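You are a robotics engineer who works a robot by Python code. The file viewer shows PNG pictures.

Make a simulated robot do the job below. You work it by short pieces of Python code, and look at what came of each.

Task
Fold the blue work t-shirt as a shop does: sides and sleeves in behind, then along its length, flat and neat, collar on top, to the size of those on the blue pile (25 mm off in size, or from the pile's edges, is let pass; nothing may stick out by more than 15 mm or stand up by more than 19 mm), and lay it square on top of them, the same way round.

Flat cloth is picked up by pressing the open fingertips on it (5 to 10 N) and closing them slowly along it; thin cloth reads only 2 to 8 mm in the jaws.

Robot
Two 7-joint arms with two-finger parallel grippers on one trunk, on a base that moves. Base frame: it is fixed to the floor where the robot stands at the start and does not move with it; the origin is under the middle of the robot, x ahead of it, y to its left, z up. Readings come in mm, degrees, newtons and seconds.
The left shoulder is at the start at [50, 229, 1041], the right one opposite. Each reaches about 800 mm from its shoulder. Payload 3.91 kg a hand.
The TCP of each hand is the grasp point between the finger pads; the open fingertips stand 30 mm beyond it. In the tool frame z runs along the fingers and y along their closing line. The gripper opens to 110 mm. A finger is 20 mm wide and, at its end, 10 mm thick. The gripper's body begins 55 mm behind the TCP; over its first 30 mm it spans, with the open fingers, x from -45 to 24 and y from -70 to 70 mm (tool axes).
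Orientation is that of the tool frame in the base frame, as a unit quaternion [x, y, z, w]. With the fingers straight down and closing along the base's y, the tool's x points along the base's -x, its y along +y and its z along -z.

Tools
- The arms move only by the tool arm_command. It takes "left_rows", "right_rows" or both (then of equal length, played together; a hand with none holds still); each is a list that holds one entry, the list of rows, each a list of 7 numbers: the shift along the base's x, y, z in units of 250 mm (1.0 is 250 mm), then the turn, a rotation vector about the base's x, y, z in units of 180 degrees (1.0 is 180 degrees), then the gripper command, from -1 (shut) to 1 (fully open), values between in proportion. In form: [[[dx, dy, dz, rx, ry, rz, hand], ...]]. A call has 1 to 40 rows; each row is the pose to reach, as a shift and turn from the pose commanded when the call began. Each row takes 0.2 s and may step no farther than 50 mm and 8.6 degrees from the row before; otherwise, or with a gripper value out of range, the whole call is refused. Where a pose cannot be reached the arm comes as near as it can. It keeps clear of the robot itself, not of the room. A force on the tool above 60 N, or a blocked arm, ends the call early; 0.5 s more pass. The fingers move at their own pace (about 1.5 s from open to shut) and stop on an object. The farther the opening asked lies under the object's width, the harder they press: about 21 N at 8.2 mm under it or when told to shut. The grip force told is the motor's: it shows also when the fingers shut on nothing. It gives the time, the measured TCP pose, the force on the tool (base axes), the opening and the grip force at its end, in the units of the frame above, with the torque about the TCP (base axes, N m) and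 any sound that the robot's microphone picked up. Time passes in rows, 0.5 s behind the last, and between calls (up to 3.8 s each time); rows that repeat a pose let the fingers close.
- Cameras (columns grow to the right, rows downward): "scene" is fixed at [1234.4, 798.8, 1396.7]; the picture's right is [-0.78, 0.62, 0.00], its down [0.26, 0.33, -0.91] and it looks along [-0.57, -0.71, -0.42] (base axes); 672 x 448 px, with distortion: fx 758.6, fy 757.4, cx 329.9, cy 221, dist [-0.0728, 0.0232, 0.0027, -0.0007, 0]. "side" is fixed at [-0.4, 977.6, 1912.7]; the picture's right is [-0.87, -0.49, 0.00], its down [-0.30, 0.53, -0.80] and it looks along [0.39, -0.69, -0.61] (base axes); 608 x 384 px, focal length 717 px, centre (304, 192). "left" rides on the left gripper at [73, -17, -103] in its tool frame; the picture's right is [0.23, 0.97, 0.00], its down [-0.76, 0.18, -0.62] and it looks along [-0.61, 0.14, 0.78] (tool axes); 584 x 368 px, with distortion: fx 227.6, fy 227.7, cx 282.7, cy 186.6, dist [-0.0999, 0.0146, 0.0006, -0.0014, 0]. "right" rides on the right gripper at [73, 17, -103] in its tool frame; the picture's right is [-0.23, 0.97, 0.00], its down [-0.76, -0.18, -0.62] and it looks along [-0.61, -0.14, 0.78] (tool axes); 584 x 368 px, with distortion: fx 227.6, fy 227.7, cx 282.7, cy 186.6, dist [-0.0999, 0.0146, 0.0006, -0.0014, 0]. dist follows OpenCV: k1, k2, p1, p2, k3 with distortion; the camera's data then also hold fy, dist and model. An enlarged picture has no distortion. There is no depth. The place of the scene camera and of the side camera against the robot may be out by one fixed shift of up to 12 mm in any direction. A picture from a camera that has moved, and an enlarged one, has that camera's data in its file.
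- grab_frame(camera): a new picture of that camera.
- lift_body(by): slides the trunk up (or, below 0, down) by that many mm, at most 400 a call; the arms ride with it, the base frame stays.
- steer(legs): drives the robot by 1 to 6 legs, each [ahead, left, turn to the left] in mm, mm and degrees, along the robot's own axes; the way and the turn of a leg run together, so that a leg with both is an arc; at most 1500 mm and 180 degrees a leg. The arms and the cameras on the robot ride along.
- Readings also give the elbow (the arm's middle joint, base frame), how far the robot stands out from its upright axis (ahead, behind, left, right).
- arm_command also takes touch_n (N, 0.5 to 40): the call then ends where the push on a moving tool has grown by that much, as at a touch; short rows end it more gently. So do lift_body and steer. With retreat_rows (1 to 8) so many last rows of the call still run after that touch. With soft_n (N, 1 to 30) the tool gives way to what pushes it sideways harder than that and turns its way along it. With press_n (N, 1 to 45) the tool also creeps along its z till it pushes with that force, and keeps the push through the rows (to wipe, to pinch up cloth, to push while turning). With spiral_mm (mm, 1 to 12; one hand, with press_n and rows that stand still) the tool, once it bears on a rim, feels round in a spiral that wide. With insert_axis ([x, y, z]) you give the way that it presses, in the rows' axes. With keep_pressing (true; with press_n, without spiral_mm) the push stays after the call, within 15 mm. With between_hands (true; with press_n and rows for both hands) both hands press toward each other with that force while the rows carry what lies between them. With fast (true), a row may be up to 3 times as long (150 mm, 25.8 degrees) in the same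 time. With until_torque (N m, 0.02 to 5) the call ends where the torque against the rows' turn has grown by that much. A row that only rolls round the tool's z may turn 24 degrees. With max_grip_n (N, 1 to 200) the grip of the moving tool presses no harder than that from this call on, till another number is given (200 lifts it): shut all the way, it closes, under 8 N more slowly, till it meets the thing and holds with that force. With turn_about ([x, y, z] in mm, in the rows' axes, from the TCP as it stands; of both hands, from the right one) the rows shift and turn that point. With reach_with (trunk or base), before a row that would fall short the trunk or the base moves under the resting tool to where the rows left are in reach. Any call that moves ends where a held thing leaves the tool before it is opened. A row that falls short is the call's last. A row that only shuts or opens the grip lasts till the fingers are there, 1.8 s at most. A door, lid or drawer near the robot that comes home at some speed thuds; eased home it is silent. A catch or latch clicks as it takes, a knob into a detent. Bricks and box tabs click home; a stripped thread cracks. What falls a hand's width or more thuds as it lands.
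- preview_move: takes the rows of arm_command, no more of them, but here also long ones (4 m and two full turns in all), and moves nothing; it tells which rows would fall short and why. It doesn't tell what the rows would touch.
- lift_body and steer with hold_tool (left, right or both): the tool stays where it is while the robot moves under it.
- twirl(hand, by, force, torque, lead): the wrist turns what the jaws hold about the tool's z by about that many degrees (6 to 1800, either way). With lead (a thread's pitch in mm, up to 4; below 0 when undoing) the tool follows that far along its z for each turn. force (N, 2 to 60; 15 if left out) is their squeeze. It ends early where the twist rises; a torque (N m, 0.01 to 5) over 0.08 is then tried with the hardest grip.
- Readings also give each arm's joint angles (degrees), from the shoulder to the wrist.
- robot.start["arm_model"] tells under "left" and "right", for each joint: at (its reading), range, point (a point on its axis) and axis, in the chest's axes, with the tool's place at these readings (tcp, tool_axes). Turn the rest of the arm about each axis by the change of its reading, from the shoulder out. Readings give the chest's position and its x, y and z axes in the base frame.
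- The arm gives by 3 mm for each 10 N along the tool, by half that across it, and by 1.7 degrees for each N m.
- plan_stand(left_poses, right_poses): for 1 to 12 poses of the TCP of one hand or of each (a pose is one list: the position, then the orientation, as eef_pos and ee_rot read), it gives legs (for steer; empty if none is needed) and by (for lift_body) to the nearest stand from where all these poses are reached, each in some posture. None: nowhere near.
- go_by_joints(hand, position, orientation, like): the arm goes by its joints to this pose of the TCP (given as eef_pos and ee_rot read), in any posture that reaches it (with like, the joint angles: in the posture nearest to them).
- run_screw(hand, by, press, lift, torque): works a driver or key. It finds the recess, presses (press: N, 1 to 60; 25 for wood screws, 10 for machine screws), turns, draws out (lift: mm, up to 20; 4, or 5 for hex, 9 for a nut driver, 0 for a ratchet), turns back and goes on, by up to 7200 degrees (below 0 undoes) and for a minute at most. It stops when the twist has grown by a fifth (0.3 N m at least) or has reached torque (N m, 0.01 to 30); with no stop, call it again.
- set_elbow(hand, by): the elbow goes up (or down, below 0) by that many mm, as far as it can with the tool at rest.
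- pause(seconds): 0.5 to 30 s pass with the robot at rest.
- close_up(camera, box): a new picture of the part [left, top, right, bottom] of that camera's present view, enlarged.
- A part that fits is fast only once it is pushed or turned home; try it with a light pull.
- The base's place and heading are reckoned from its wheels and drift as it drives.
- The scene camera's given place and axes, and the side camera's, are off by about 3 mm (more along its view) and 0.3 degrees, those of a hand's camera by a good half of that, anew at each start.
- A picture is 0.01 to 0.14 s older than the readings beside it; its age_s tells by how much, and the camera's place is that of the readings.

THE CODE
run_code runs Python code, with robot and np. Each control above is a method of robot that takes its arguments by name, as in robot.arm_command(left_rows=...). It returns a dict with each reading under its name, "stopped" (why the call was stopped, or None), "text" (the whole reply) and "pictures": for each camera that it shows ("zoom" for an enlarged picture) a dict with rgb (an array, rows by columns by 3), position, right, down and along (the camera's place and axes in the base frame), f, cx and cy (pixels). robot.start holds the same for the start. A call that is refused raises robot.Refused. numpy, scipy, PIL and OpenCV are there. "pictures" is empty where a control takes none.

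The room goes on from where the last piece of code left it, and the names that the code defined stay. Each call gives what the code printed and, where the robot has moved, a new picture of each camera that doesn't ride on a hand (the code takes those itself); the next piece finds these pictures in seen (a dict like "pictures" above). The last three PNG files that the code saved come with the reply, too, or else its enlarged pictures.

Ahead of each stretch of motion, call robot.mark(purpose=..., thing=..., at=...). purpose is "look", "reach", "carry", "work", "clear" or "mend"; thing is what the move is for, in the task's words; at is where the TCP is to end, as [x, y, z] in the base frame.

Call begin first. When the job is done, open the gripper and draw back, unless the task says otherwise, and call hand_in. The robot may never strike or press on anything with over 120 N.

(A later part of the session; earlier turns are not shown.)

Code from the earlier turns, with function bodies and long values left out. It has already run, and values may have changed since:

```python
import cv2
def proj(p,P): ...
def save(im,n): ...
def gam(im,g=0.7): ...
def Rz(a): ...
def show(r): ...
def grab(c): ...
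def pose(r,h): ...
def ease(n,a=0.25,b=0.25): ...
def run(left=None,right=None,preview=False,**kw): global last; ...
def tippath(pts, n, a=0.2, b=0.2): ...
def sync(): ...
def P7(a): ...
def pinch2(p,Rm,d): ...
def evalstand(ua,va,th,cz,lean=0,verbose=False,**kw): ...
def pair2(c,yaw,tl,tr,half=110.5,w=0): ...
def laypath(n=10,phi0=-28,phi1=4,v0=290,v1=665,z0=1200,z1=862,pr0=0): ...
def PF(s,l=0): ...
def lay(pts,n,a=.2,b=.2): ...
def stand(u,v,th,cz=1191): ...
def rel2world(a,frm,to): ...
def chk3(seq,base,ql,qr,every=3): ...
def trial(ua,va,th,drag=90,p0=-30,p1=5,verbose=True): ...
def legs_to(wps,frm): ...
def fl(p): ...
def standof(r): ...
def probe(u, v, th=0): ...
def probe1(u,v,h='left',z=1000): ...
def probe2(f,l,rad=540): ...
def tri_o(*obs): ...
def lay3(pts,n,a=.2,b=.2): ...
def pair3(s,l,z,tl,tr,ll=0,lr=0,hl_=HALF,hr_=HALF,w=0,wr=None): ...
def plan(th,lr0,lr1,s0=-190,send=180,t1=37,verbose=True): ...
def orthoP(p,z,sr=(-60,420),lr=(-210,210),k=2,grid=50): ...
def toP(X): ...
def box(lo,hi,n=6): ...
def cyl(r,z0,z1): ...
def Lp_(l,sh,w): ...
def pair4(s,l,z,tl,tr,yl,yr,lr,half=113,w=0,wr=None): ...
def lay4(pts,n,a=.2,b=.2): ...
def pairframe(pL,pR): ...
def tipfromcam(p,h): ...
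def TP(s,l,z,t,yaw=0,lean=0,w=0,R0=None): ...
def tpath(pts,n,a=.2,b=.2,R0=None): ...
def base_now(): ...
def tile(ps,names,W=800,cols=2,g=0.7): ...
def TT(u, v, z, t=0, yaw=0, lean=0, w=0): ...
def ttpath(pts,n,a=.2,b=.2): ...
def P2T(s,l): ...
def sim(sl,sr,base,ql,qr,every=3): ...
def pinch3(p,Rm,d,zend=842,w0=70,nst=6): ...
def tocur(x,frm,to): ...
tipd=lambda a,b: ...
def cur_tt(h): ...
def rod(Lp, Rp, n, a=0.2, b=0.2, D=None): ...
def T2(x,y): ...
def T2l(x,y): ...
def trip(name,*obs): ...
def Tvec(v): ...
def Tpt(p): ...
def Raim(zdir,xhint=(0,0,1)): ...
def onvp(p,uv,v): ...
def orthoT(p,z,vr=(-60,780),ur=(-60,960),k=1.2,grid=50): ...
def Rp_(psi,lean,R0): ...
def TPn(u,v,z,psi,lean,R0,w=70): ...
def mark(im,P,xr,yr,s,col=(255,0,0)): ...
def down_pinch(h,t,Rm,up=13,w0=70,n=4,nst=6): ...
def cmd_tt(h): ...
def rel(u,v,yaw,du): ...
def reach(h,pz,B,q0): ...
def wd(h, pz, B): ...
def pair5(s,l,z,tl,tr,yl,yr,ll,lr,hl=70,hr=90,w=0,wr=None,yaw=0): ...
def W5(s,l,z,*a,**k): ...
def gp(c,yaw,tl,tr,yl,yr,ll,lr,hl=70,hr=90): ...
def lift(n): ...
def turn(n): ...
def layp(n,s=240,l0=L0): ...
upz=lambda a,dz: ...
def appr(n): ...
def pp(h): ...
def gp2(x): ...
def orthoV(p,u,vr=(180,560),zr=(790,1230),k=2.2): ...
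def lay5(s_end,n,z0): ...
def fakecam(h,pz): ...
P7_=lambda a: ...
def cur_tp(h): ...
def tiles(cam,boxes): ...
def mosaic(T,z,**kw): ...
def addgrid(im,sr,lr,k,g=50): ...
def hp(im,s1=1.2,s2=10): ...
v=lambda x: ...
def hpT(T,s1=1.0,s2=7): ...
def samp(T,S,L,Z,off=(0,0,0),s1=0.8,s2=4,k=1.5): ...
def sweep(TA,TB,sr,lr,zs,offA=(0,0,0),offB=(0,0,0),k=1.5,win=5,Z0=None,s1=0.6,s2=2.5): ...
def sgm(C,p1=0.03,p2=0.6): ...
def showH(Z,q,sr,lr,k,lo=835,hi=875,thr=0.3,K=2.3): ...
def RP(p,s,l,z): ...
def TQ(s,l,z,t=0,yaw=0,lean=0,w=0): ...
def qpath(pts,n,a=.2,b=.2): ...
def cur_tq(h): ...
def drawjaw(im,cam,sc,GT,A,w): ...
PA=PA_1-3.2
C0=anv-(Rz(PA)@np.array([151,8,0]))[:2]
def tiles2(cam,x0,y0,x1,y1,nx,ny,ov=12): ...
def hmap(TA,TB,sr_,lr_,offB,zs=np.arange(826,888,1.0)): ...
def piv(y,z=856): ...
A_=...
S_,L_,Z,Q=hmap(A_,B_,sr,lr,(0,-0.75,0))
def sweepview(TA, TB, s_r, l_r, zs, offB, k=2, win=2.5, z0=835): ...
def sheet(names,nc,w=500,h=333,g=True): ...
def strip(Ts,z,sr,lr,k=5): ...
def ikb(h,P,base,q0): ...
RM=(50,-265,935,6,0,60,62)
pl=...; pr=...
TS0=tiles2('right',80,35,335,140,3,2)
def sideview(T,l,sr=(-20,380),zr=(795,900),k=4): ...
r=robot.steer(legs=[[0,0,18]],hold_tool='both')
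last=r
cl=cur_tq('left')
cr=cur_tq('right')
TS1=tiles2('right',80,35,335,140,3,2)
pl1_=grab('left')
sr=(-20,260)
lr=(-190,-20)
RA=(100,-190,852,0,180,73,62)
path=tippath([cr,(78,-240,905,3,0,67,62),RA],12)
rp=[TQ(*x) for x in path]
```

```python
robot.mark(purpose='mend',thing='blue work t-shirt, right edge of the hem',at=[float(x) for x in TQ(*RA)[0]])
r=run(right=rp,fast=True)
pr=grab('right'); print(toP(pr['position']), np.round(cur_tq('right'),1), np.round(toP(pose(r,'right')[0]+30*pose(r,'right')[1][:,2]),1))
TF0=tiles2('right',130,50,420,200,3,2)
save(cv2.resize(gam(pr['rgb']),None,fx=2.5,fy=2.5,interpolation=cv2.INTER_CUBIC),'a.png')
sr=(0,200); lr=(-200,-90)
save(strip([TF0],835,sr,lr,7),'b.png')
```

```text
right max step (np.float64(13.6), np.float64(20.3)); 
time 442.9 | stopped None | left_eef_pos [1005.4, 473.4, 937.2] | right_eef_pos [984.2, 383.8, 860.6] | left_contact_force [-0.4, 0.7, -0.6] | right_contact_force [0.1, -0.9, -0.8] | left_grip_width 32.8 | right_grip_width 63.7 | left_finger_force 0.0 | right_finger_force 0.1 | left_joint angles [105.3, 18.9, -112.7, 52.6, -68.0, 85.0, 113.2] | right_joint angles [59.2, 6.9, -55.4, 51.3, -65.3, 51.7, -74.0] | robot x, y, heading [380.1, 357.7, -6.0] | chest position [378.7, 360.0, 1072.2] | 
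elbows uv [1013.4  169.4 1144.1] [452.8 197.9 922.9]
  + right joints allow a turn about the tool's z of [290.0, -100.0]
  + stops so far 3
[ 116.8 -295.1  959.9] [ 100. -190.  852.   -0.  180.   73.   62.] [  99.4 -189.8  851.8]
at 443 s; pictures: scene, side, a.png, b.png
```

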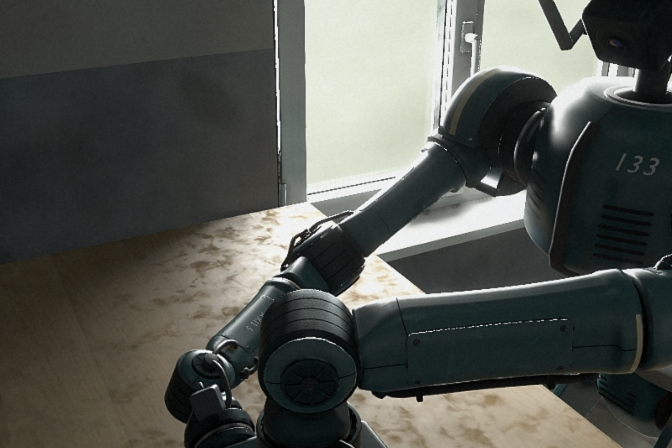

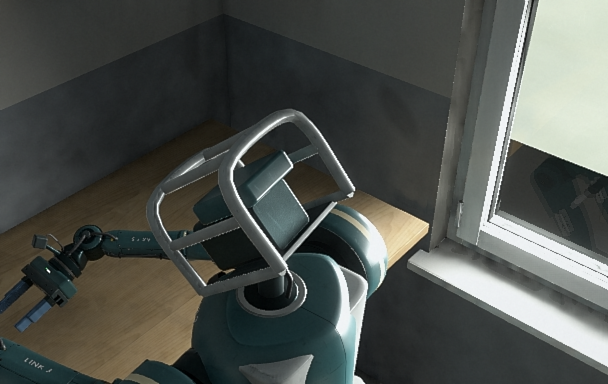

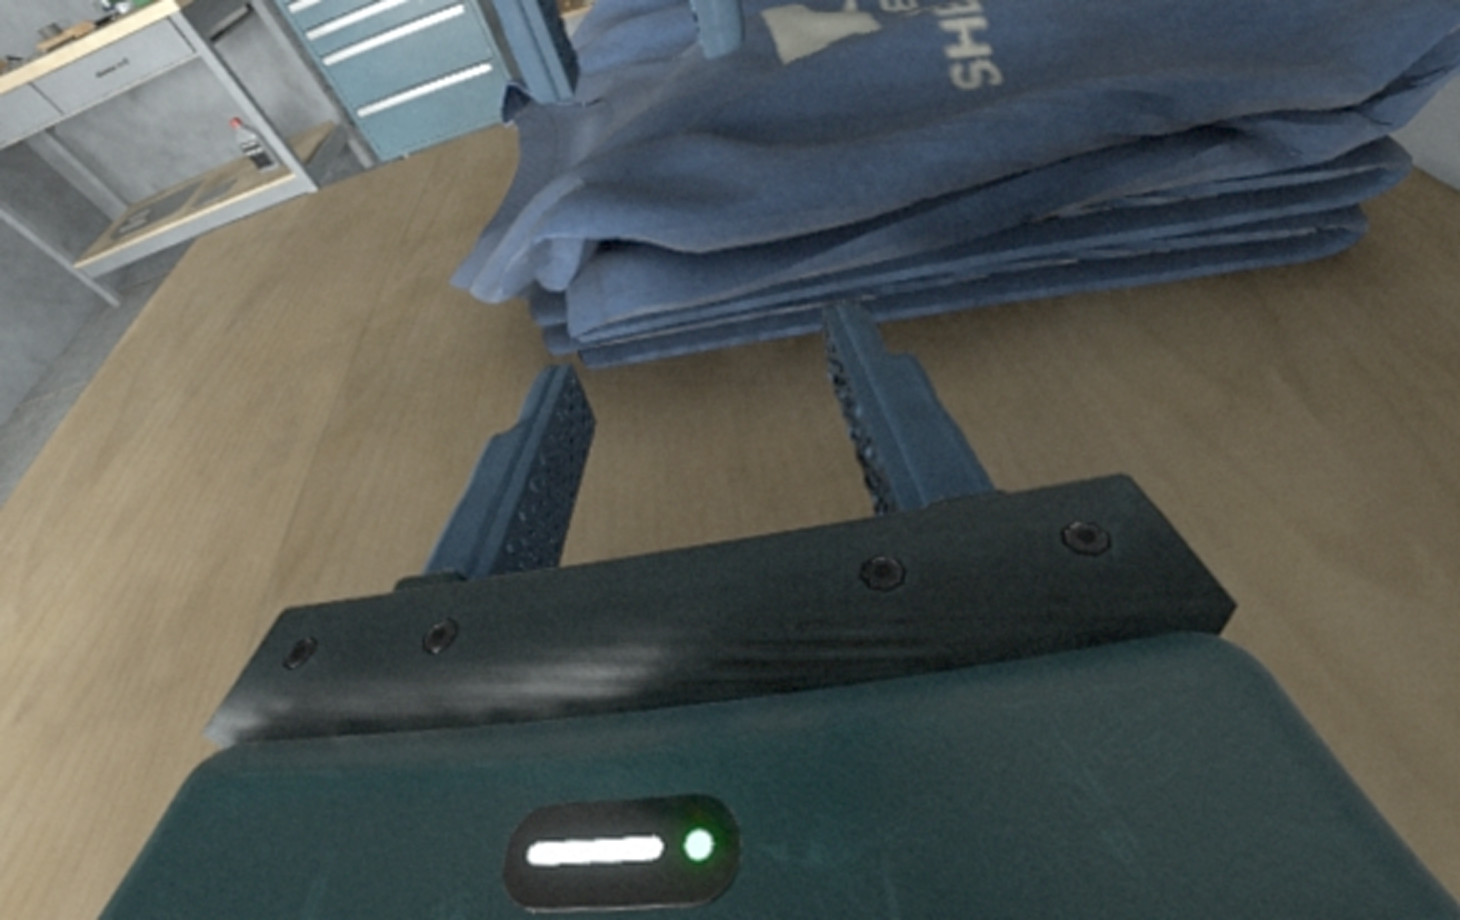

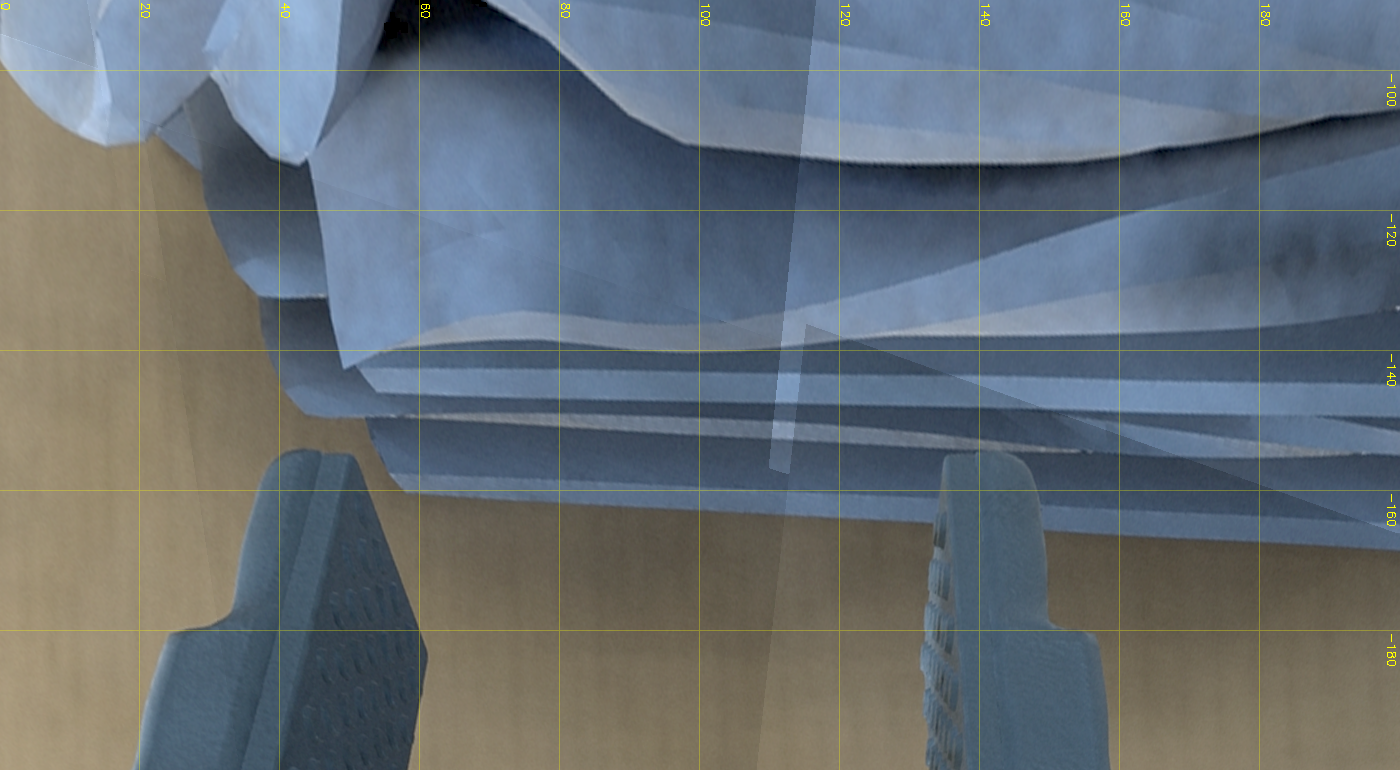

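```python
TFb=hpT(tiles2('right',300,2,560,110,4,2)+TF0)
from scipy.optimize import minimize
sr=(-10,370); lr=(-160,160)
i0,i1=int((370-330)*1.5),int((370-60)*1.5); j0,j1=int((160+40)*1.5),int((160+135)*1.5)
Sx,Lx,Zx=S_[i0:i1,j0:j1],L_[i0:i1,j0:j1],Z[i0:i1,j0:j1]
a,ma=samp(A_,Sx,Lx,Zx,(0,0,0),1.0,4,1.5); a=np.clip(a,-.03,.03)
def cost(o,T=TFb):
    b,mb=samp(T,Sx,Lx,Zx,o,1.0,4,1.5); b=np.clip(b,-.03,.03); m=ma&mb
    return -(a*b*m).sum()/np.sqrt((a*a*m).sum()*(b*b*m).sum()+1e-12)
res=[]
for ds in np.arange(-8,3,2.):
    for dl in np.arange(-6,11,2.):
        for dz in np.arange(-4,9,2.):
            res.append((cost((ds,dl,dz)),ds,dl,dz))
res.sort(); print(np.round(res[:8],2))
o=minimize(cost,res[0][1:],method='Nelder-Mead',options=dict(xatol=.1,fatol=1e-4,initial_simplex=np.array(res[0][1:])+np.vstack([np.zeros(3),np.eye(3)]))); print(o.x,o.fun)
```

```text
[[-0.2 -4.   8.   2. ]
 [-0.2 -4.   6.   2. ]
 [-0.2 -6.   2.   4. ]
 [-0.2 -6.   4.   4. ]
 [-0.2 -2.  10.   0. ]
 [-0.2 -4.   6.   4. ]
 [-0.2 -4.   4.   2. ]
 [-0.2 -6.   0.   4. ]]
[-4.4  6.2  3.1] -0.2338363230228424
at 443 s; pictures: 1449_zoom.png, 1450_zoom.png, 1451_zoom.png
```

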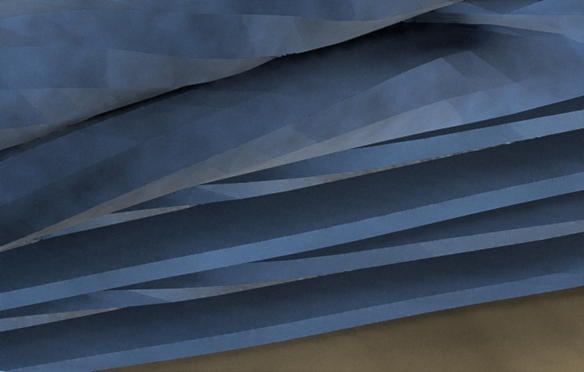

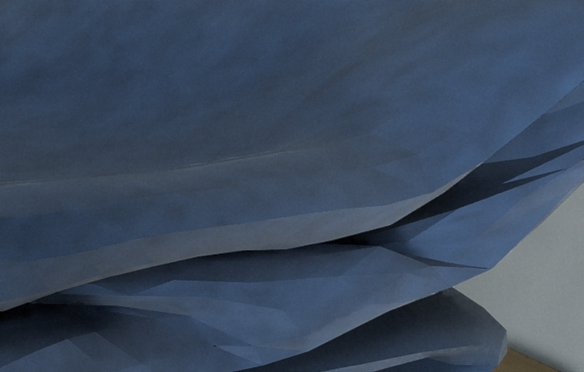

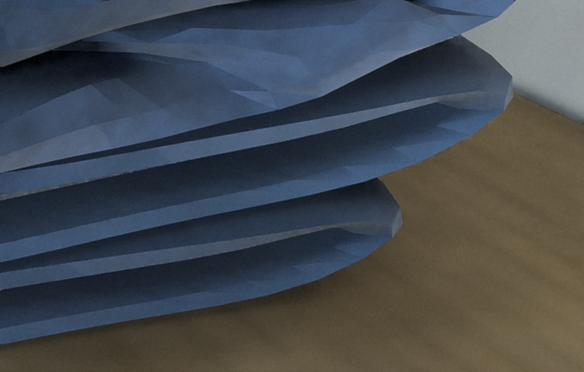

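```python
cl=cur_tq('left'); cr=cur_tq('right')
cl=list(cl); cl[4]=cl[4]%360; cr=list(cr); cr[4]=cr[4]%360
FE=(97,-141.5,843,0,180,73,58); IR=(97,-131,880,0,180,0,26)
rp=qpath([cr,(97.5,-163,843.5,0,180,73,58),FE],8,.2,.5)
lp=qpath([cl,IR],8)
robot.mark(purpose='mend',thing='blue work t-shirt, push the hem edge in',at=[float(x) for x in TQ(*FE)[0]])
r=run(left=lp,right=rp)
pr=grab('right'); pl=grab('left')
save(cv2.resize(gam(pr['rgb']),None,fx=2.5,fy=2.5,interpolation=cv2.INTER_CUBIC),'a.png')
save(cv2.resize(gam(pl['rgb']),None,fx=2.5,fy=2.5,interpolation=cv2.INTER_CUBIC),'b.png')
z=robot.close_up(camera='right',box=[165,50,375,182])['pictures']['zoom']
save(cv2.resize(gam(z['rgb']),None,fx=2.5,fy=2.5,interpolation=cv2.INTER_CUBIC),'c.png')
```

```text
left max step (np.float64(4.3), np.float64(0.1)); right max step (np.float64(9.5), np.float64(0.0)); 
time 445.1 | stopped None | left_eef_pos [1001.8, 469.3, 910.4] | right_eef_pos [992.8, 431.6, 851.7] | left_contact_force [-0.2, 0.1, 0.0] | right_contact_force [0.1, -1.2, -0.5] | left_grip_width 26.7 | right_grip_width 57.7 | left_finger_force 0.0 | right_finger_force 0.0 | left_joint angles [103.1, 18.9, -113.3, 54.1, -68.9, 82.6, 114.5] | right_joint angles [61.2, -2.2, -55.5, 40.2, -65.2, 50.5, -78.1] | robot x, y, heading [380.1, 357.7, -6.0] | chest position [378.7, 359.9, 1072.2] | 
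elbows uv [1013.9  172.2 1131.9] [501.8 199.  933. ]
  + left joints allow a turn about the tool's z of [280.0, -60.0]
  + right joints allow a turn about the tool's z of [260.0, -90.0]
  + stops so far 3
at 445 s; pictures: scene, side, a.png, b.png, c.png
```

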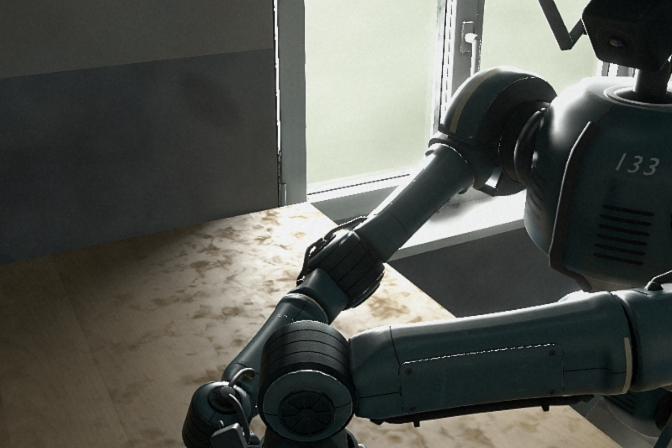

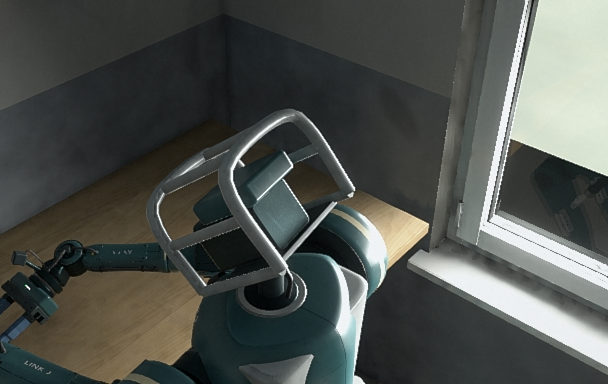

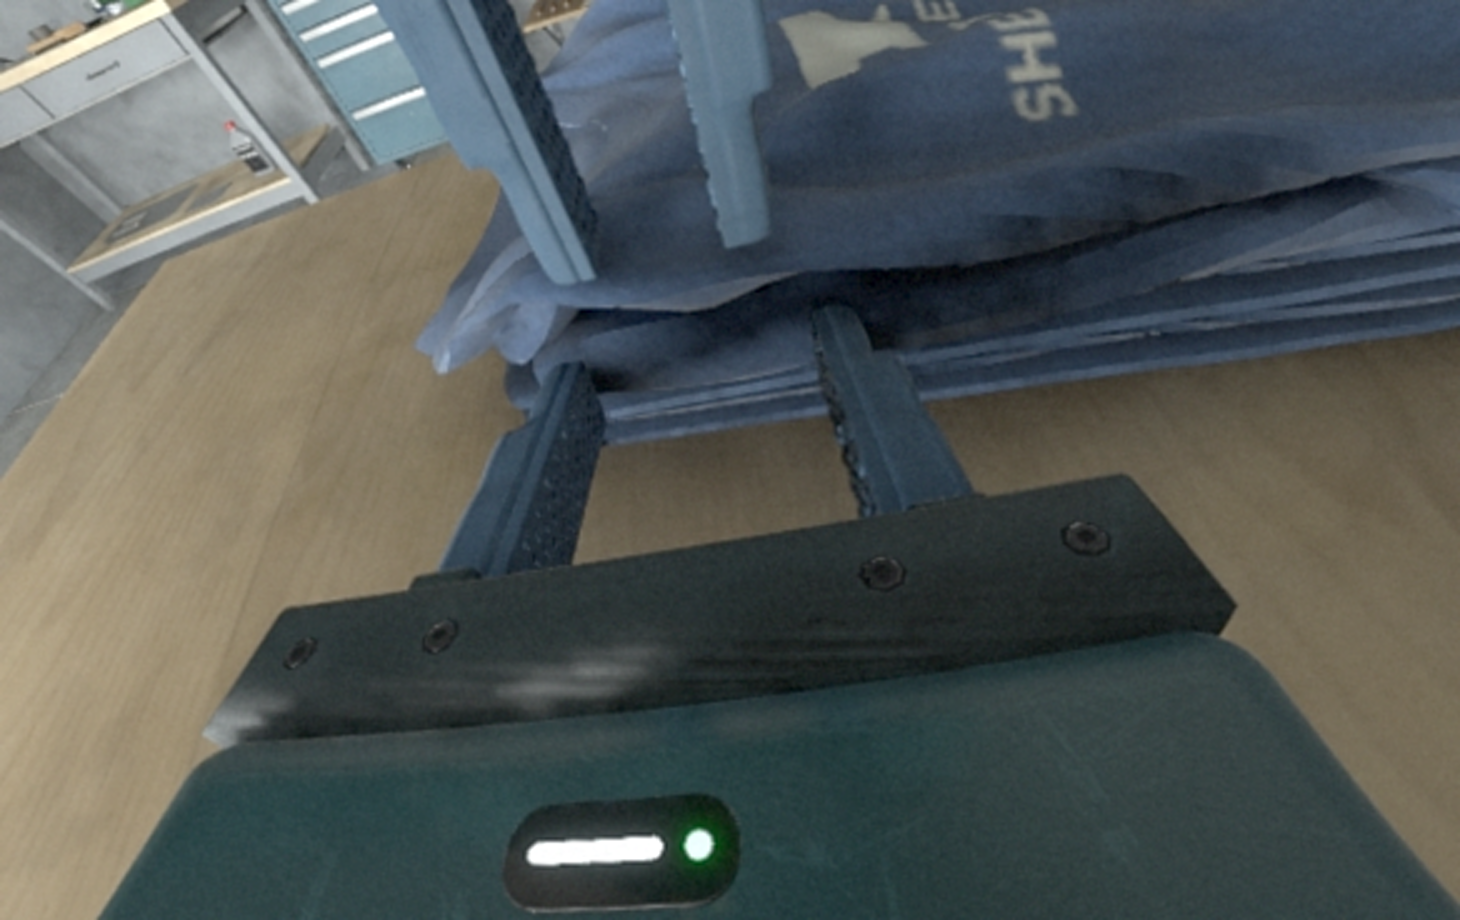

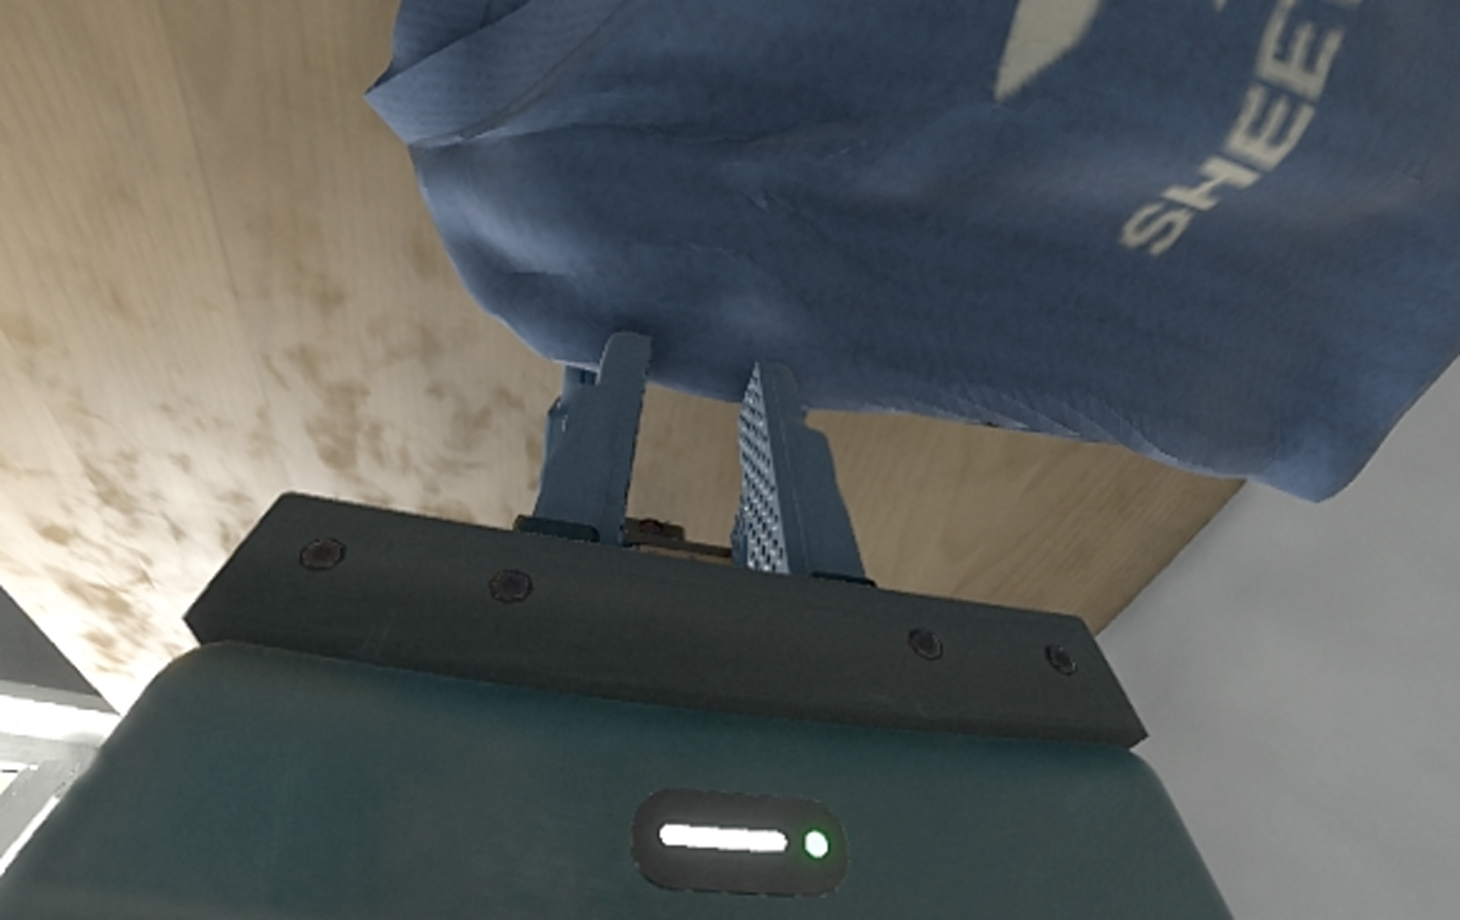

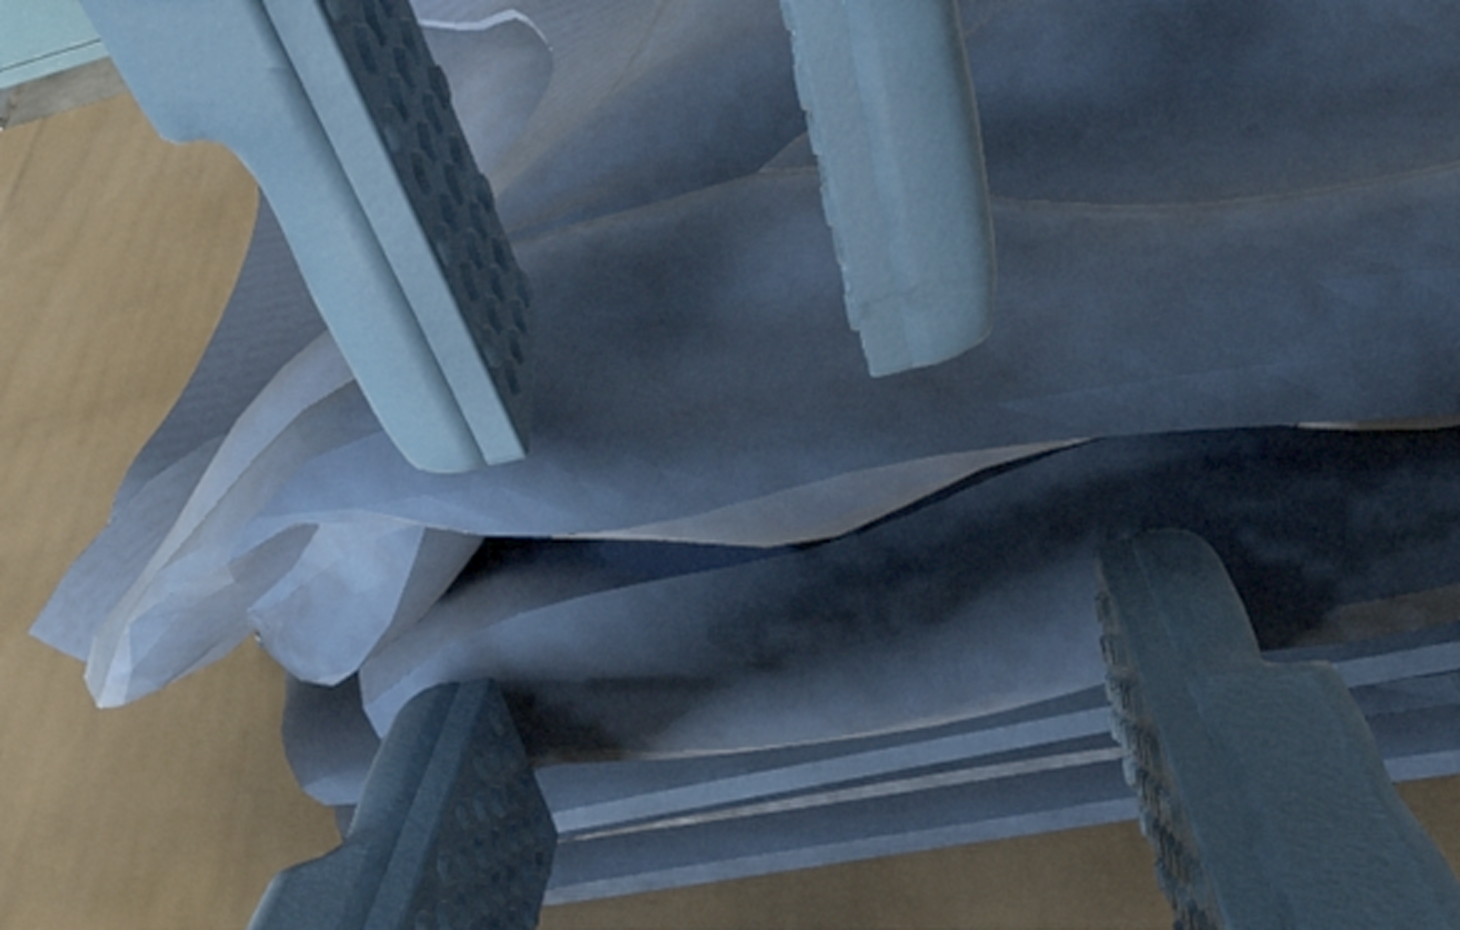

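```python
TF1=tiles2('right',150,70,420,200,3,2)
print(toP(TF1[0]['position']))
sr=(20,200); lr=(-180,-90)
save(strip([TF0,TF1],841,sr,lr,6),'a.png')
# left fingertips as the right camera sees them
P=pose(last,'left'); tp_=P[0]+30*P[1][:,2]
for sg in(1,-1):
    X=tp_+sg*13.35*P[1][:,1]-10*P[1][:,0]; print(np.round(toP(X),1),proj(z,X)*2.5)
```

```text
[ 114.5 -246.6  951.1]
[ 110.8 -140.9  880.3] [[888.2 358.9]]
[  84.1 -141.   880.4] [[568.7 436.7]]
at 445 s; pictures: a.png
```

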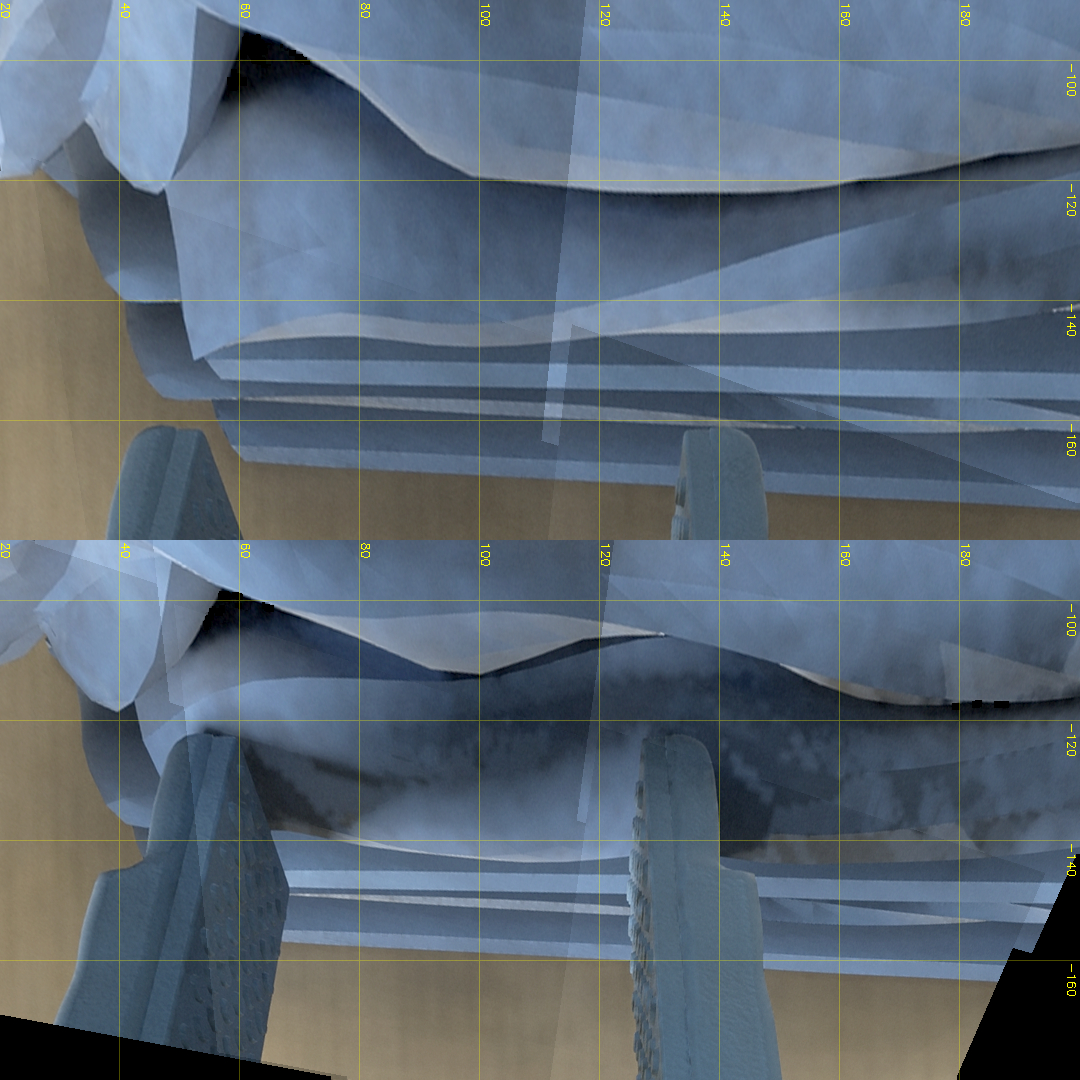

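```python
seq=qpath([IR,(99,-133,868,0,180,0,26),(99,-129,857,0,180,0,26)],4,.2,.3)
seq+= [seq[-1]]*3
robot.mark(purpose='mend',thing='blue work t-shirt, iron the slack inward',at=[float(x) for x in seq[-1][0]])
r=run(left=seq,press_n=3,keep_pressing=True)
print(np.round(cur_tq('left'),1))
z=robot.close_up(camera='right',box=[165,50,375,182])['pictures']['zoom']
save(cv2.resize(gam(z['rgb']),None,fx=2.5,fy=2.5,interpolation=cv2.INTER_CUBIC),'a.png')
pl=grab('left'); save(cv2.resize(gam(pl['rgb']),None,fx=2.5,fy=2.5,interpolation=cv2.INTER_CUBIC),'b.png')
```

```text
left max step (np.float64(7.8), 0); 
time 446.7 | stopped None | left_eef_pos [1003.6, 470.4, 884.4] | right_eef_pos [992.7, 431.4, 851.3] | left_contact_force [-1.7, -0.2, 3.6] | right_contact_force [1.0, -0.9, -3.0] | left_grip_width 26.5 | right_grip_width 57.9 | left_finger_force 0.1 | right_finger_force 0.6 | left_joint angles [100.5, 18.8, -113.7, 53.6, -69.9, 80.1, 114.2] | right_joint angles [61.2, -2.1, -55.6, 40.3, -65.3, 50.4, -77.9] | robot x, y, heading [380.1, 357.7, -6.0] | chest position [378.6, 359.9, 1072.2] | 
elbows uv [1013.3  174.7 1118.8] [501.8 199.  933. ]
  + left_mean force [-1.2, -0.35, 3.66]
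  + left_still pressing with 3
  + right_mean force [0.6, -0.89, -2.83]
  + left joints allow a turn about the tool's z of [280.0, -60.0]
  + stops so far 3
[  98.9 -129.6  854.4   -0.  -179.8    0.2   26. ]
at 447 s; pictures: scene, side, a.png, b.png
```

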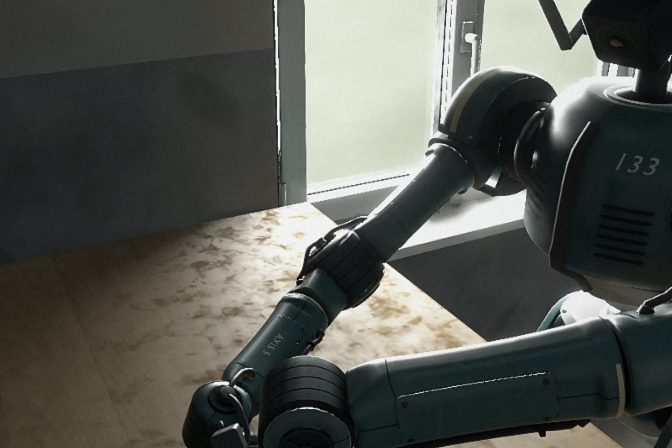

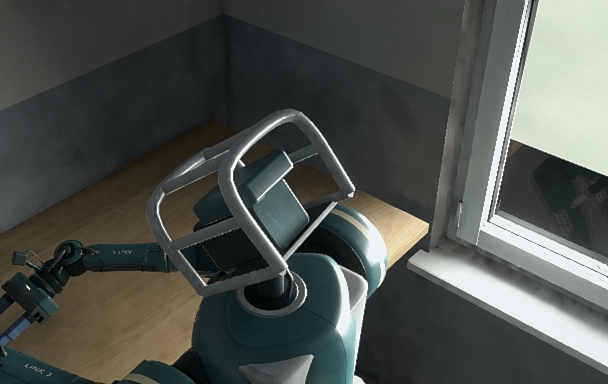

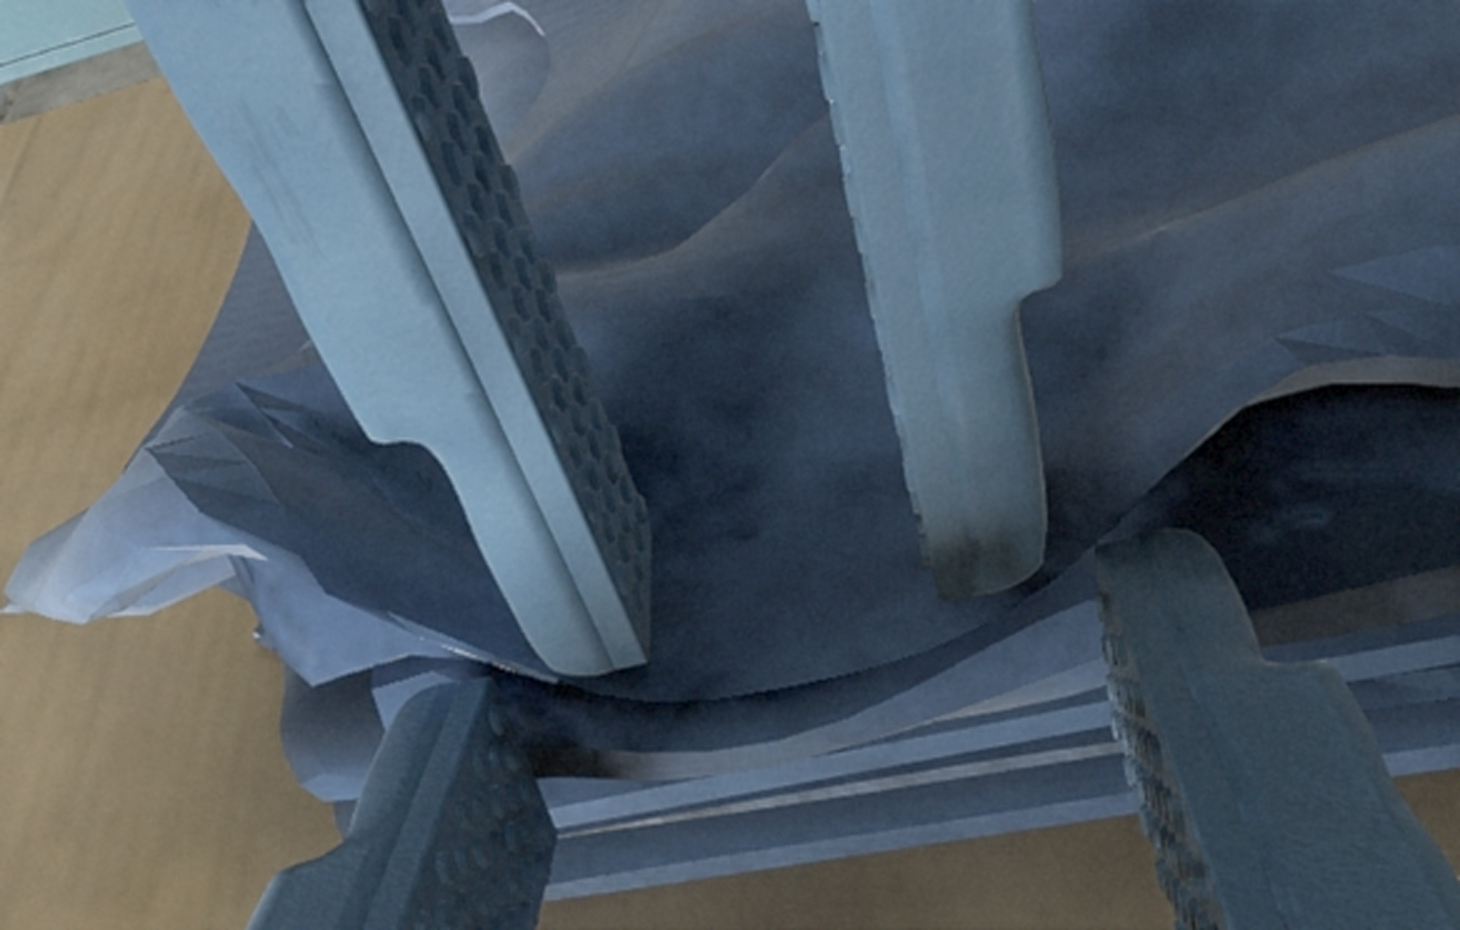

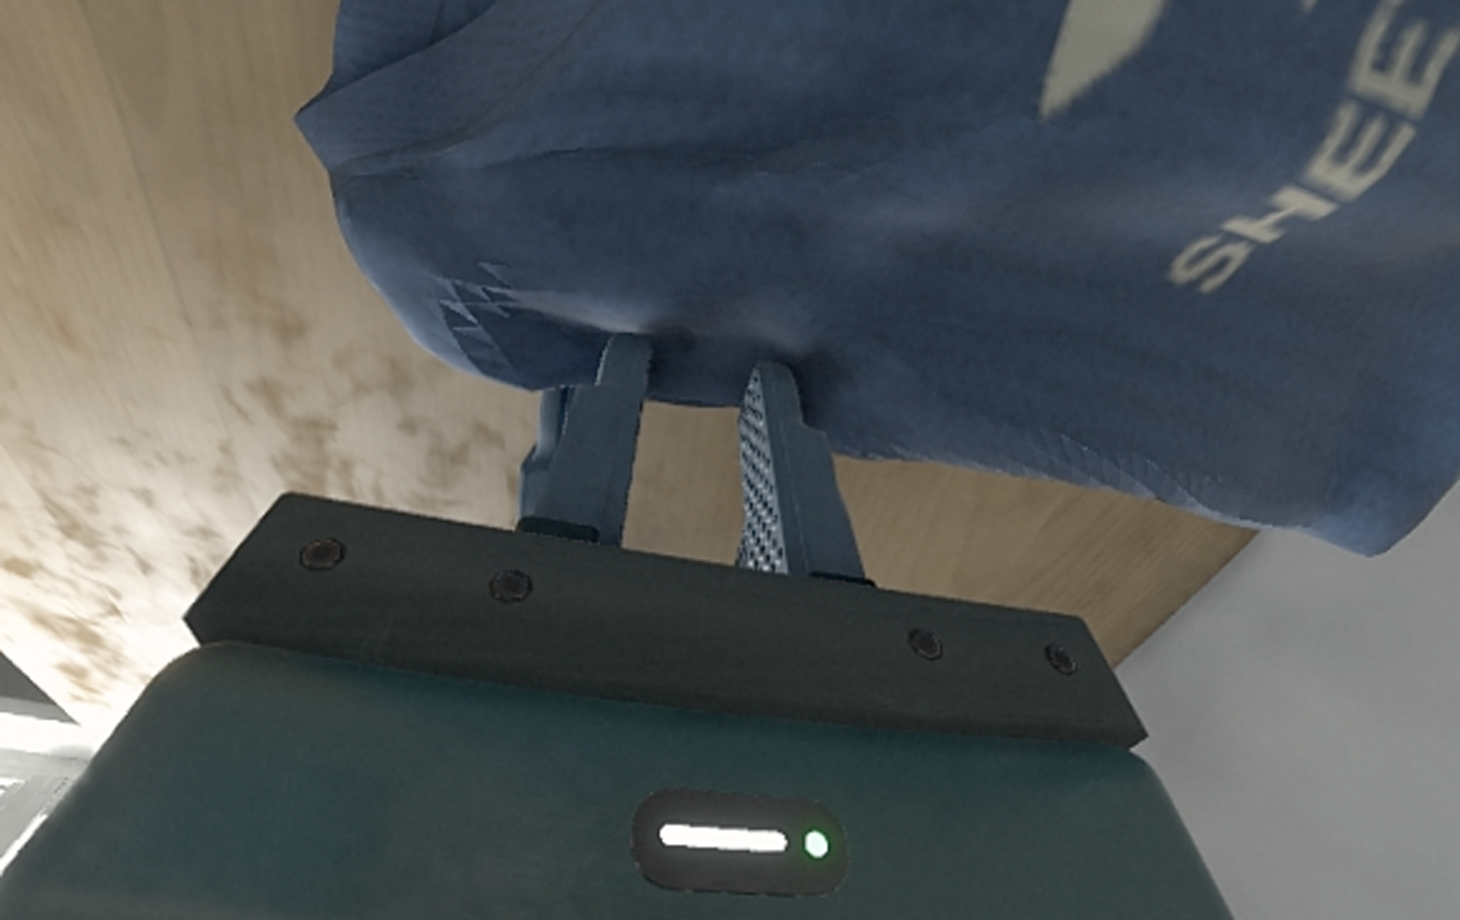

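```python
c=cur_tq('left')
seq=qpath([(c[0],c[1],c[2],0,180,0,26),(c[0],-107,c[2]-1.5,0,180,0,26)],7,.3,.3)
robot.mark(purpose='mend',thing='blue work t-shirt, iron the slack inward',at=[float(x) for x in seq[-1][0]])
r=run(left=seq,press_n=3,keep_pressing=True)
print(np.round(cur_tq('left'),1))
z=robot.close_up(camera='right',box=[165,30,395,175])['pictures']['zoom']
save(cv2.resize(gam(z['rgb']),None,fx=2.5,fy=2.5,interpolation=cv2.INTER_CUBIC),'a.png')
pl=grab('left'); save(cv2.resize(gam(pl['rgb']),None,fx=2.5,fy=2.5,interpolation=cv2.INTER_CUBIC),'b.png')
TF2=tiles2('right',150,70,420,200,3,2)
save(strip([TF1,TF2],841,(20,200),(-180,-90),6),'c.png')
```

```text
left max step (np.float64(4.6), np.float64(0.3)); 
time 448.5 | stopped None | left_eef_pos [1008.6, 492.8, 878.5] | right_eef_pos [992.5, 431.2, 851.9] | left_contact_force [-0.8, -1.1, 2.5] | right_contact_force [0.0, -1.0, -0.6] | left_grip_width 26.7 | right_grip_width 57.7 | left_finger_force 0.1 | right_finger_force 0.0 | left_joint angles [99.8, 21.1, -113.7, 53.1, -70.1, 79.8, 111.0] | right_joint angles [61.1, -2.1, -55.5, 40.5, -65.2, 50.4, -78.0] | robot x, y, heading [380.1, 357.7, -6.0] | chest position [378.5, 359.8, 1072.2] | 
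elbows uv [1024.9  171.6 1115. ] [500.6 198.9 933. ]
  + left_still pressing with 3
  + left joints allow a turn about the tool's z of [280.0, -60.0]
  + stops so far 3
[  98.8 -106.8  848.5    0.   179.7   -0.2   26. ]
at 452 s; pictures: scene, side, a.png, b.png, c.png
```

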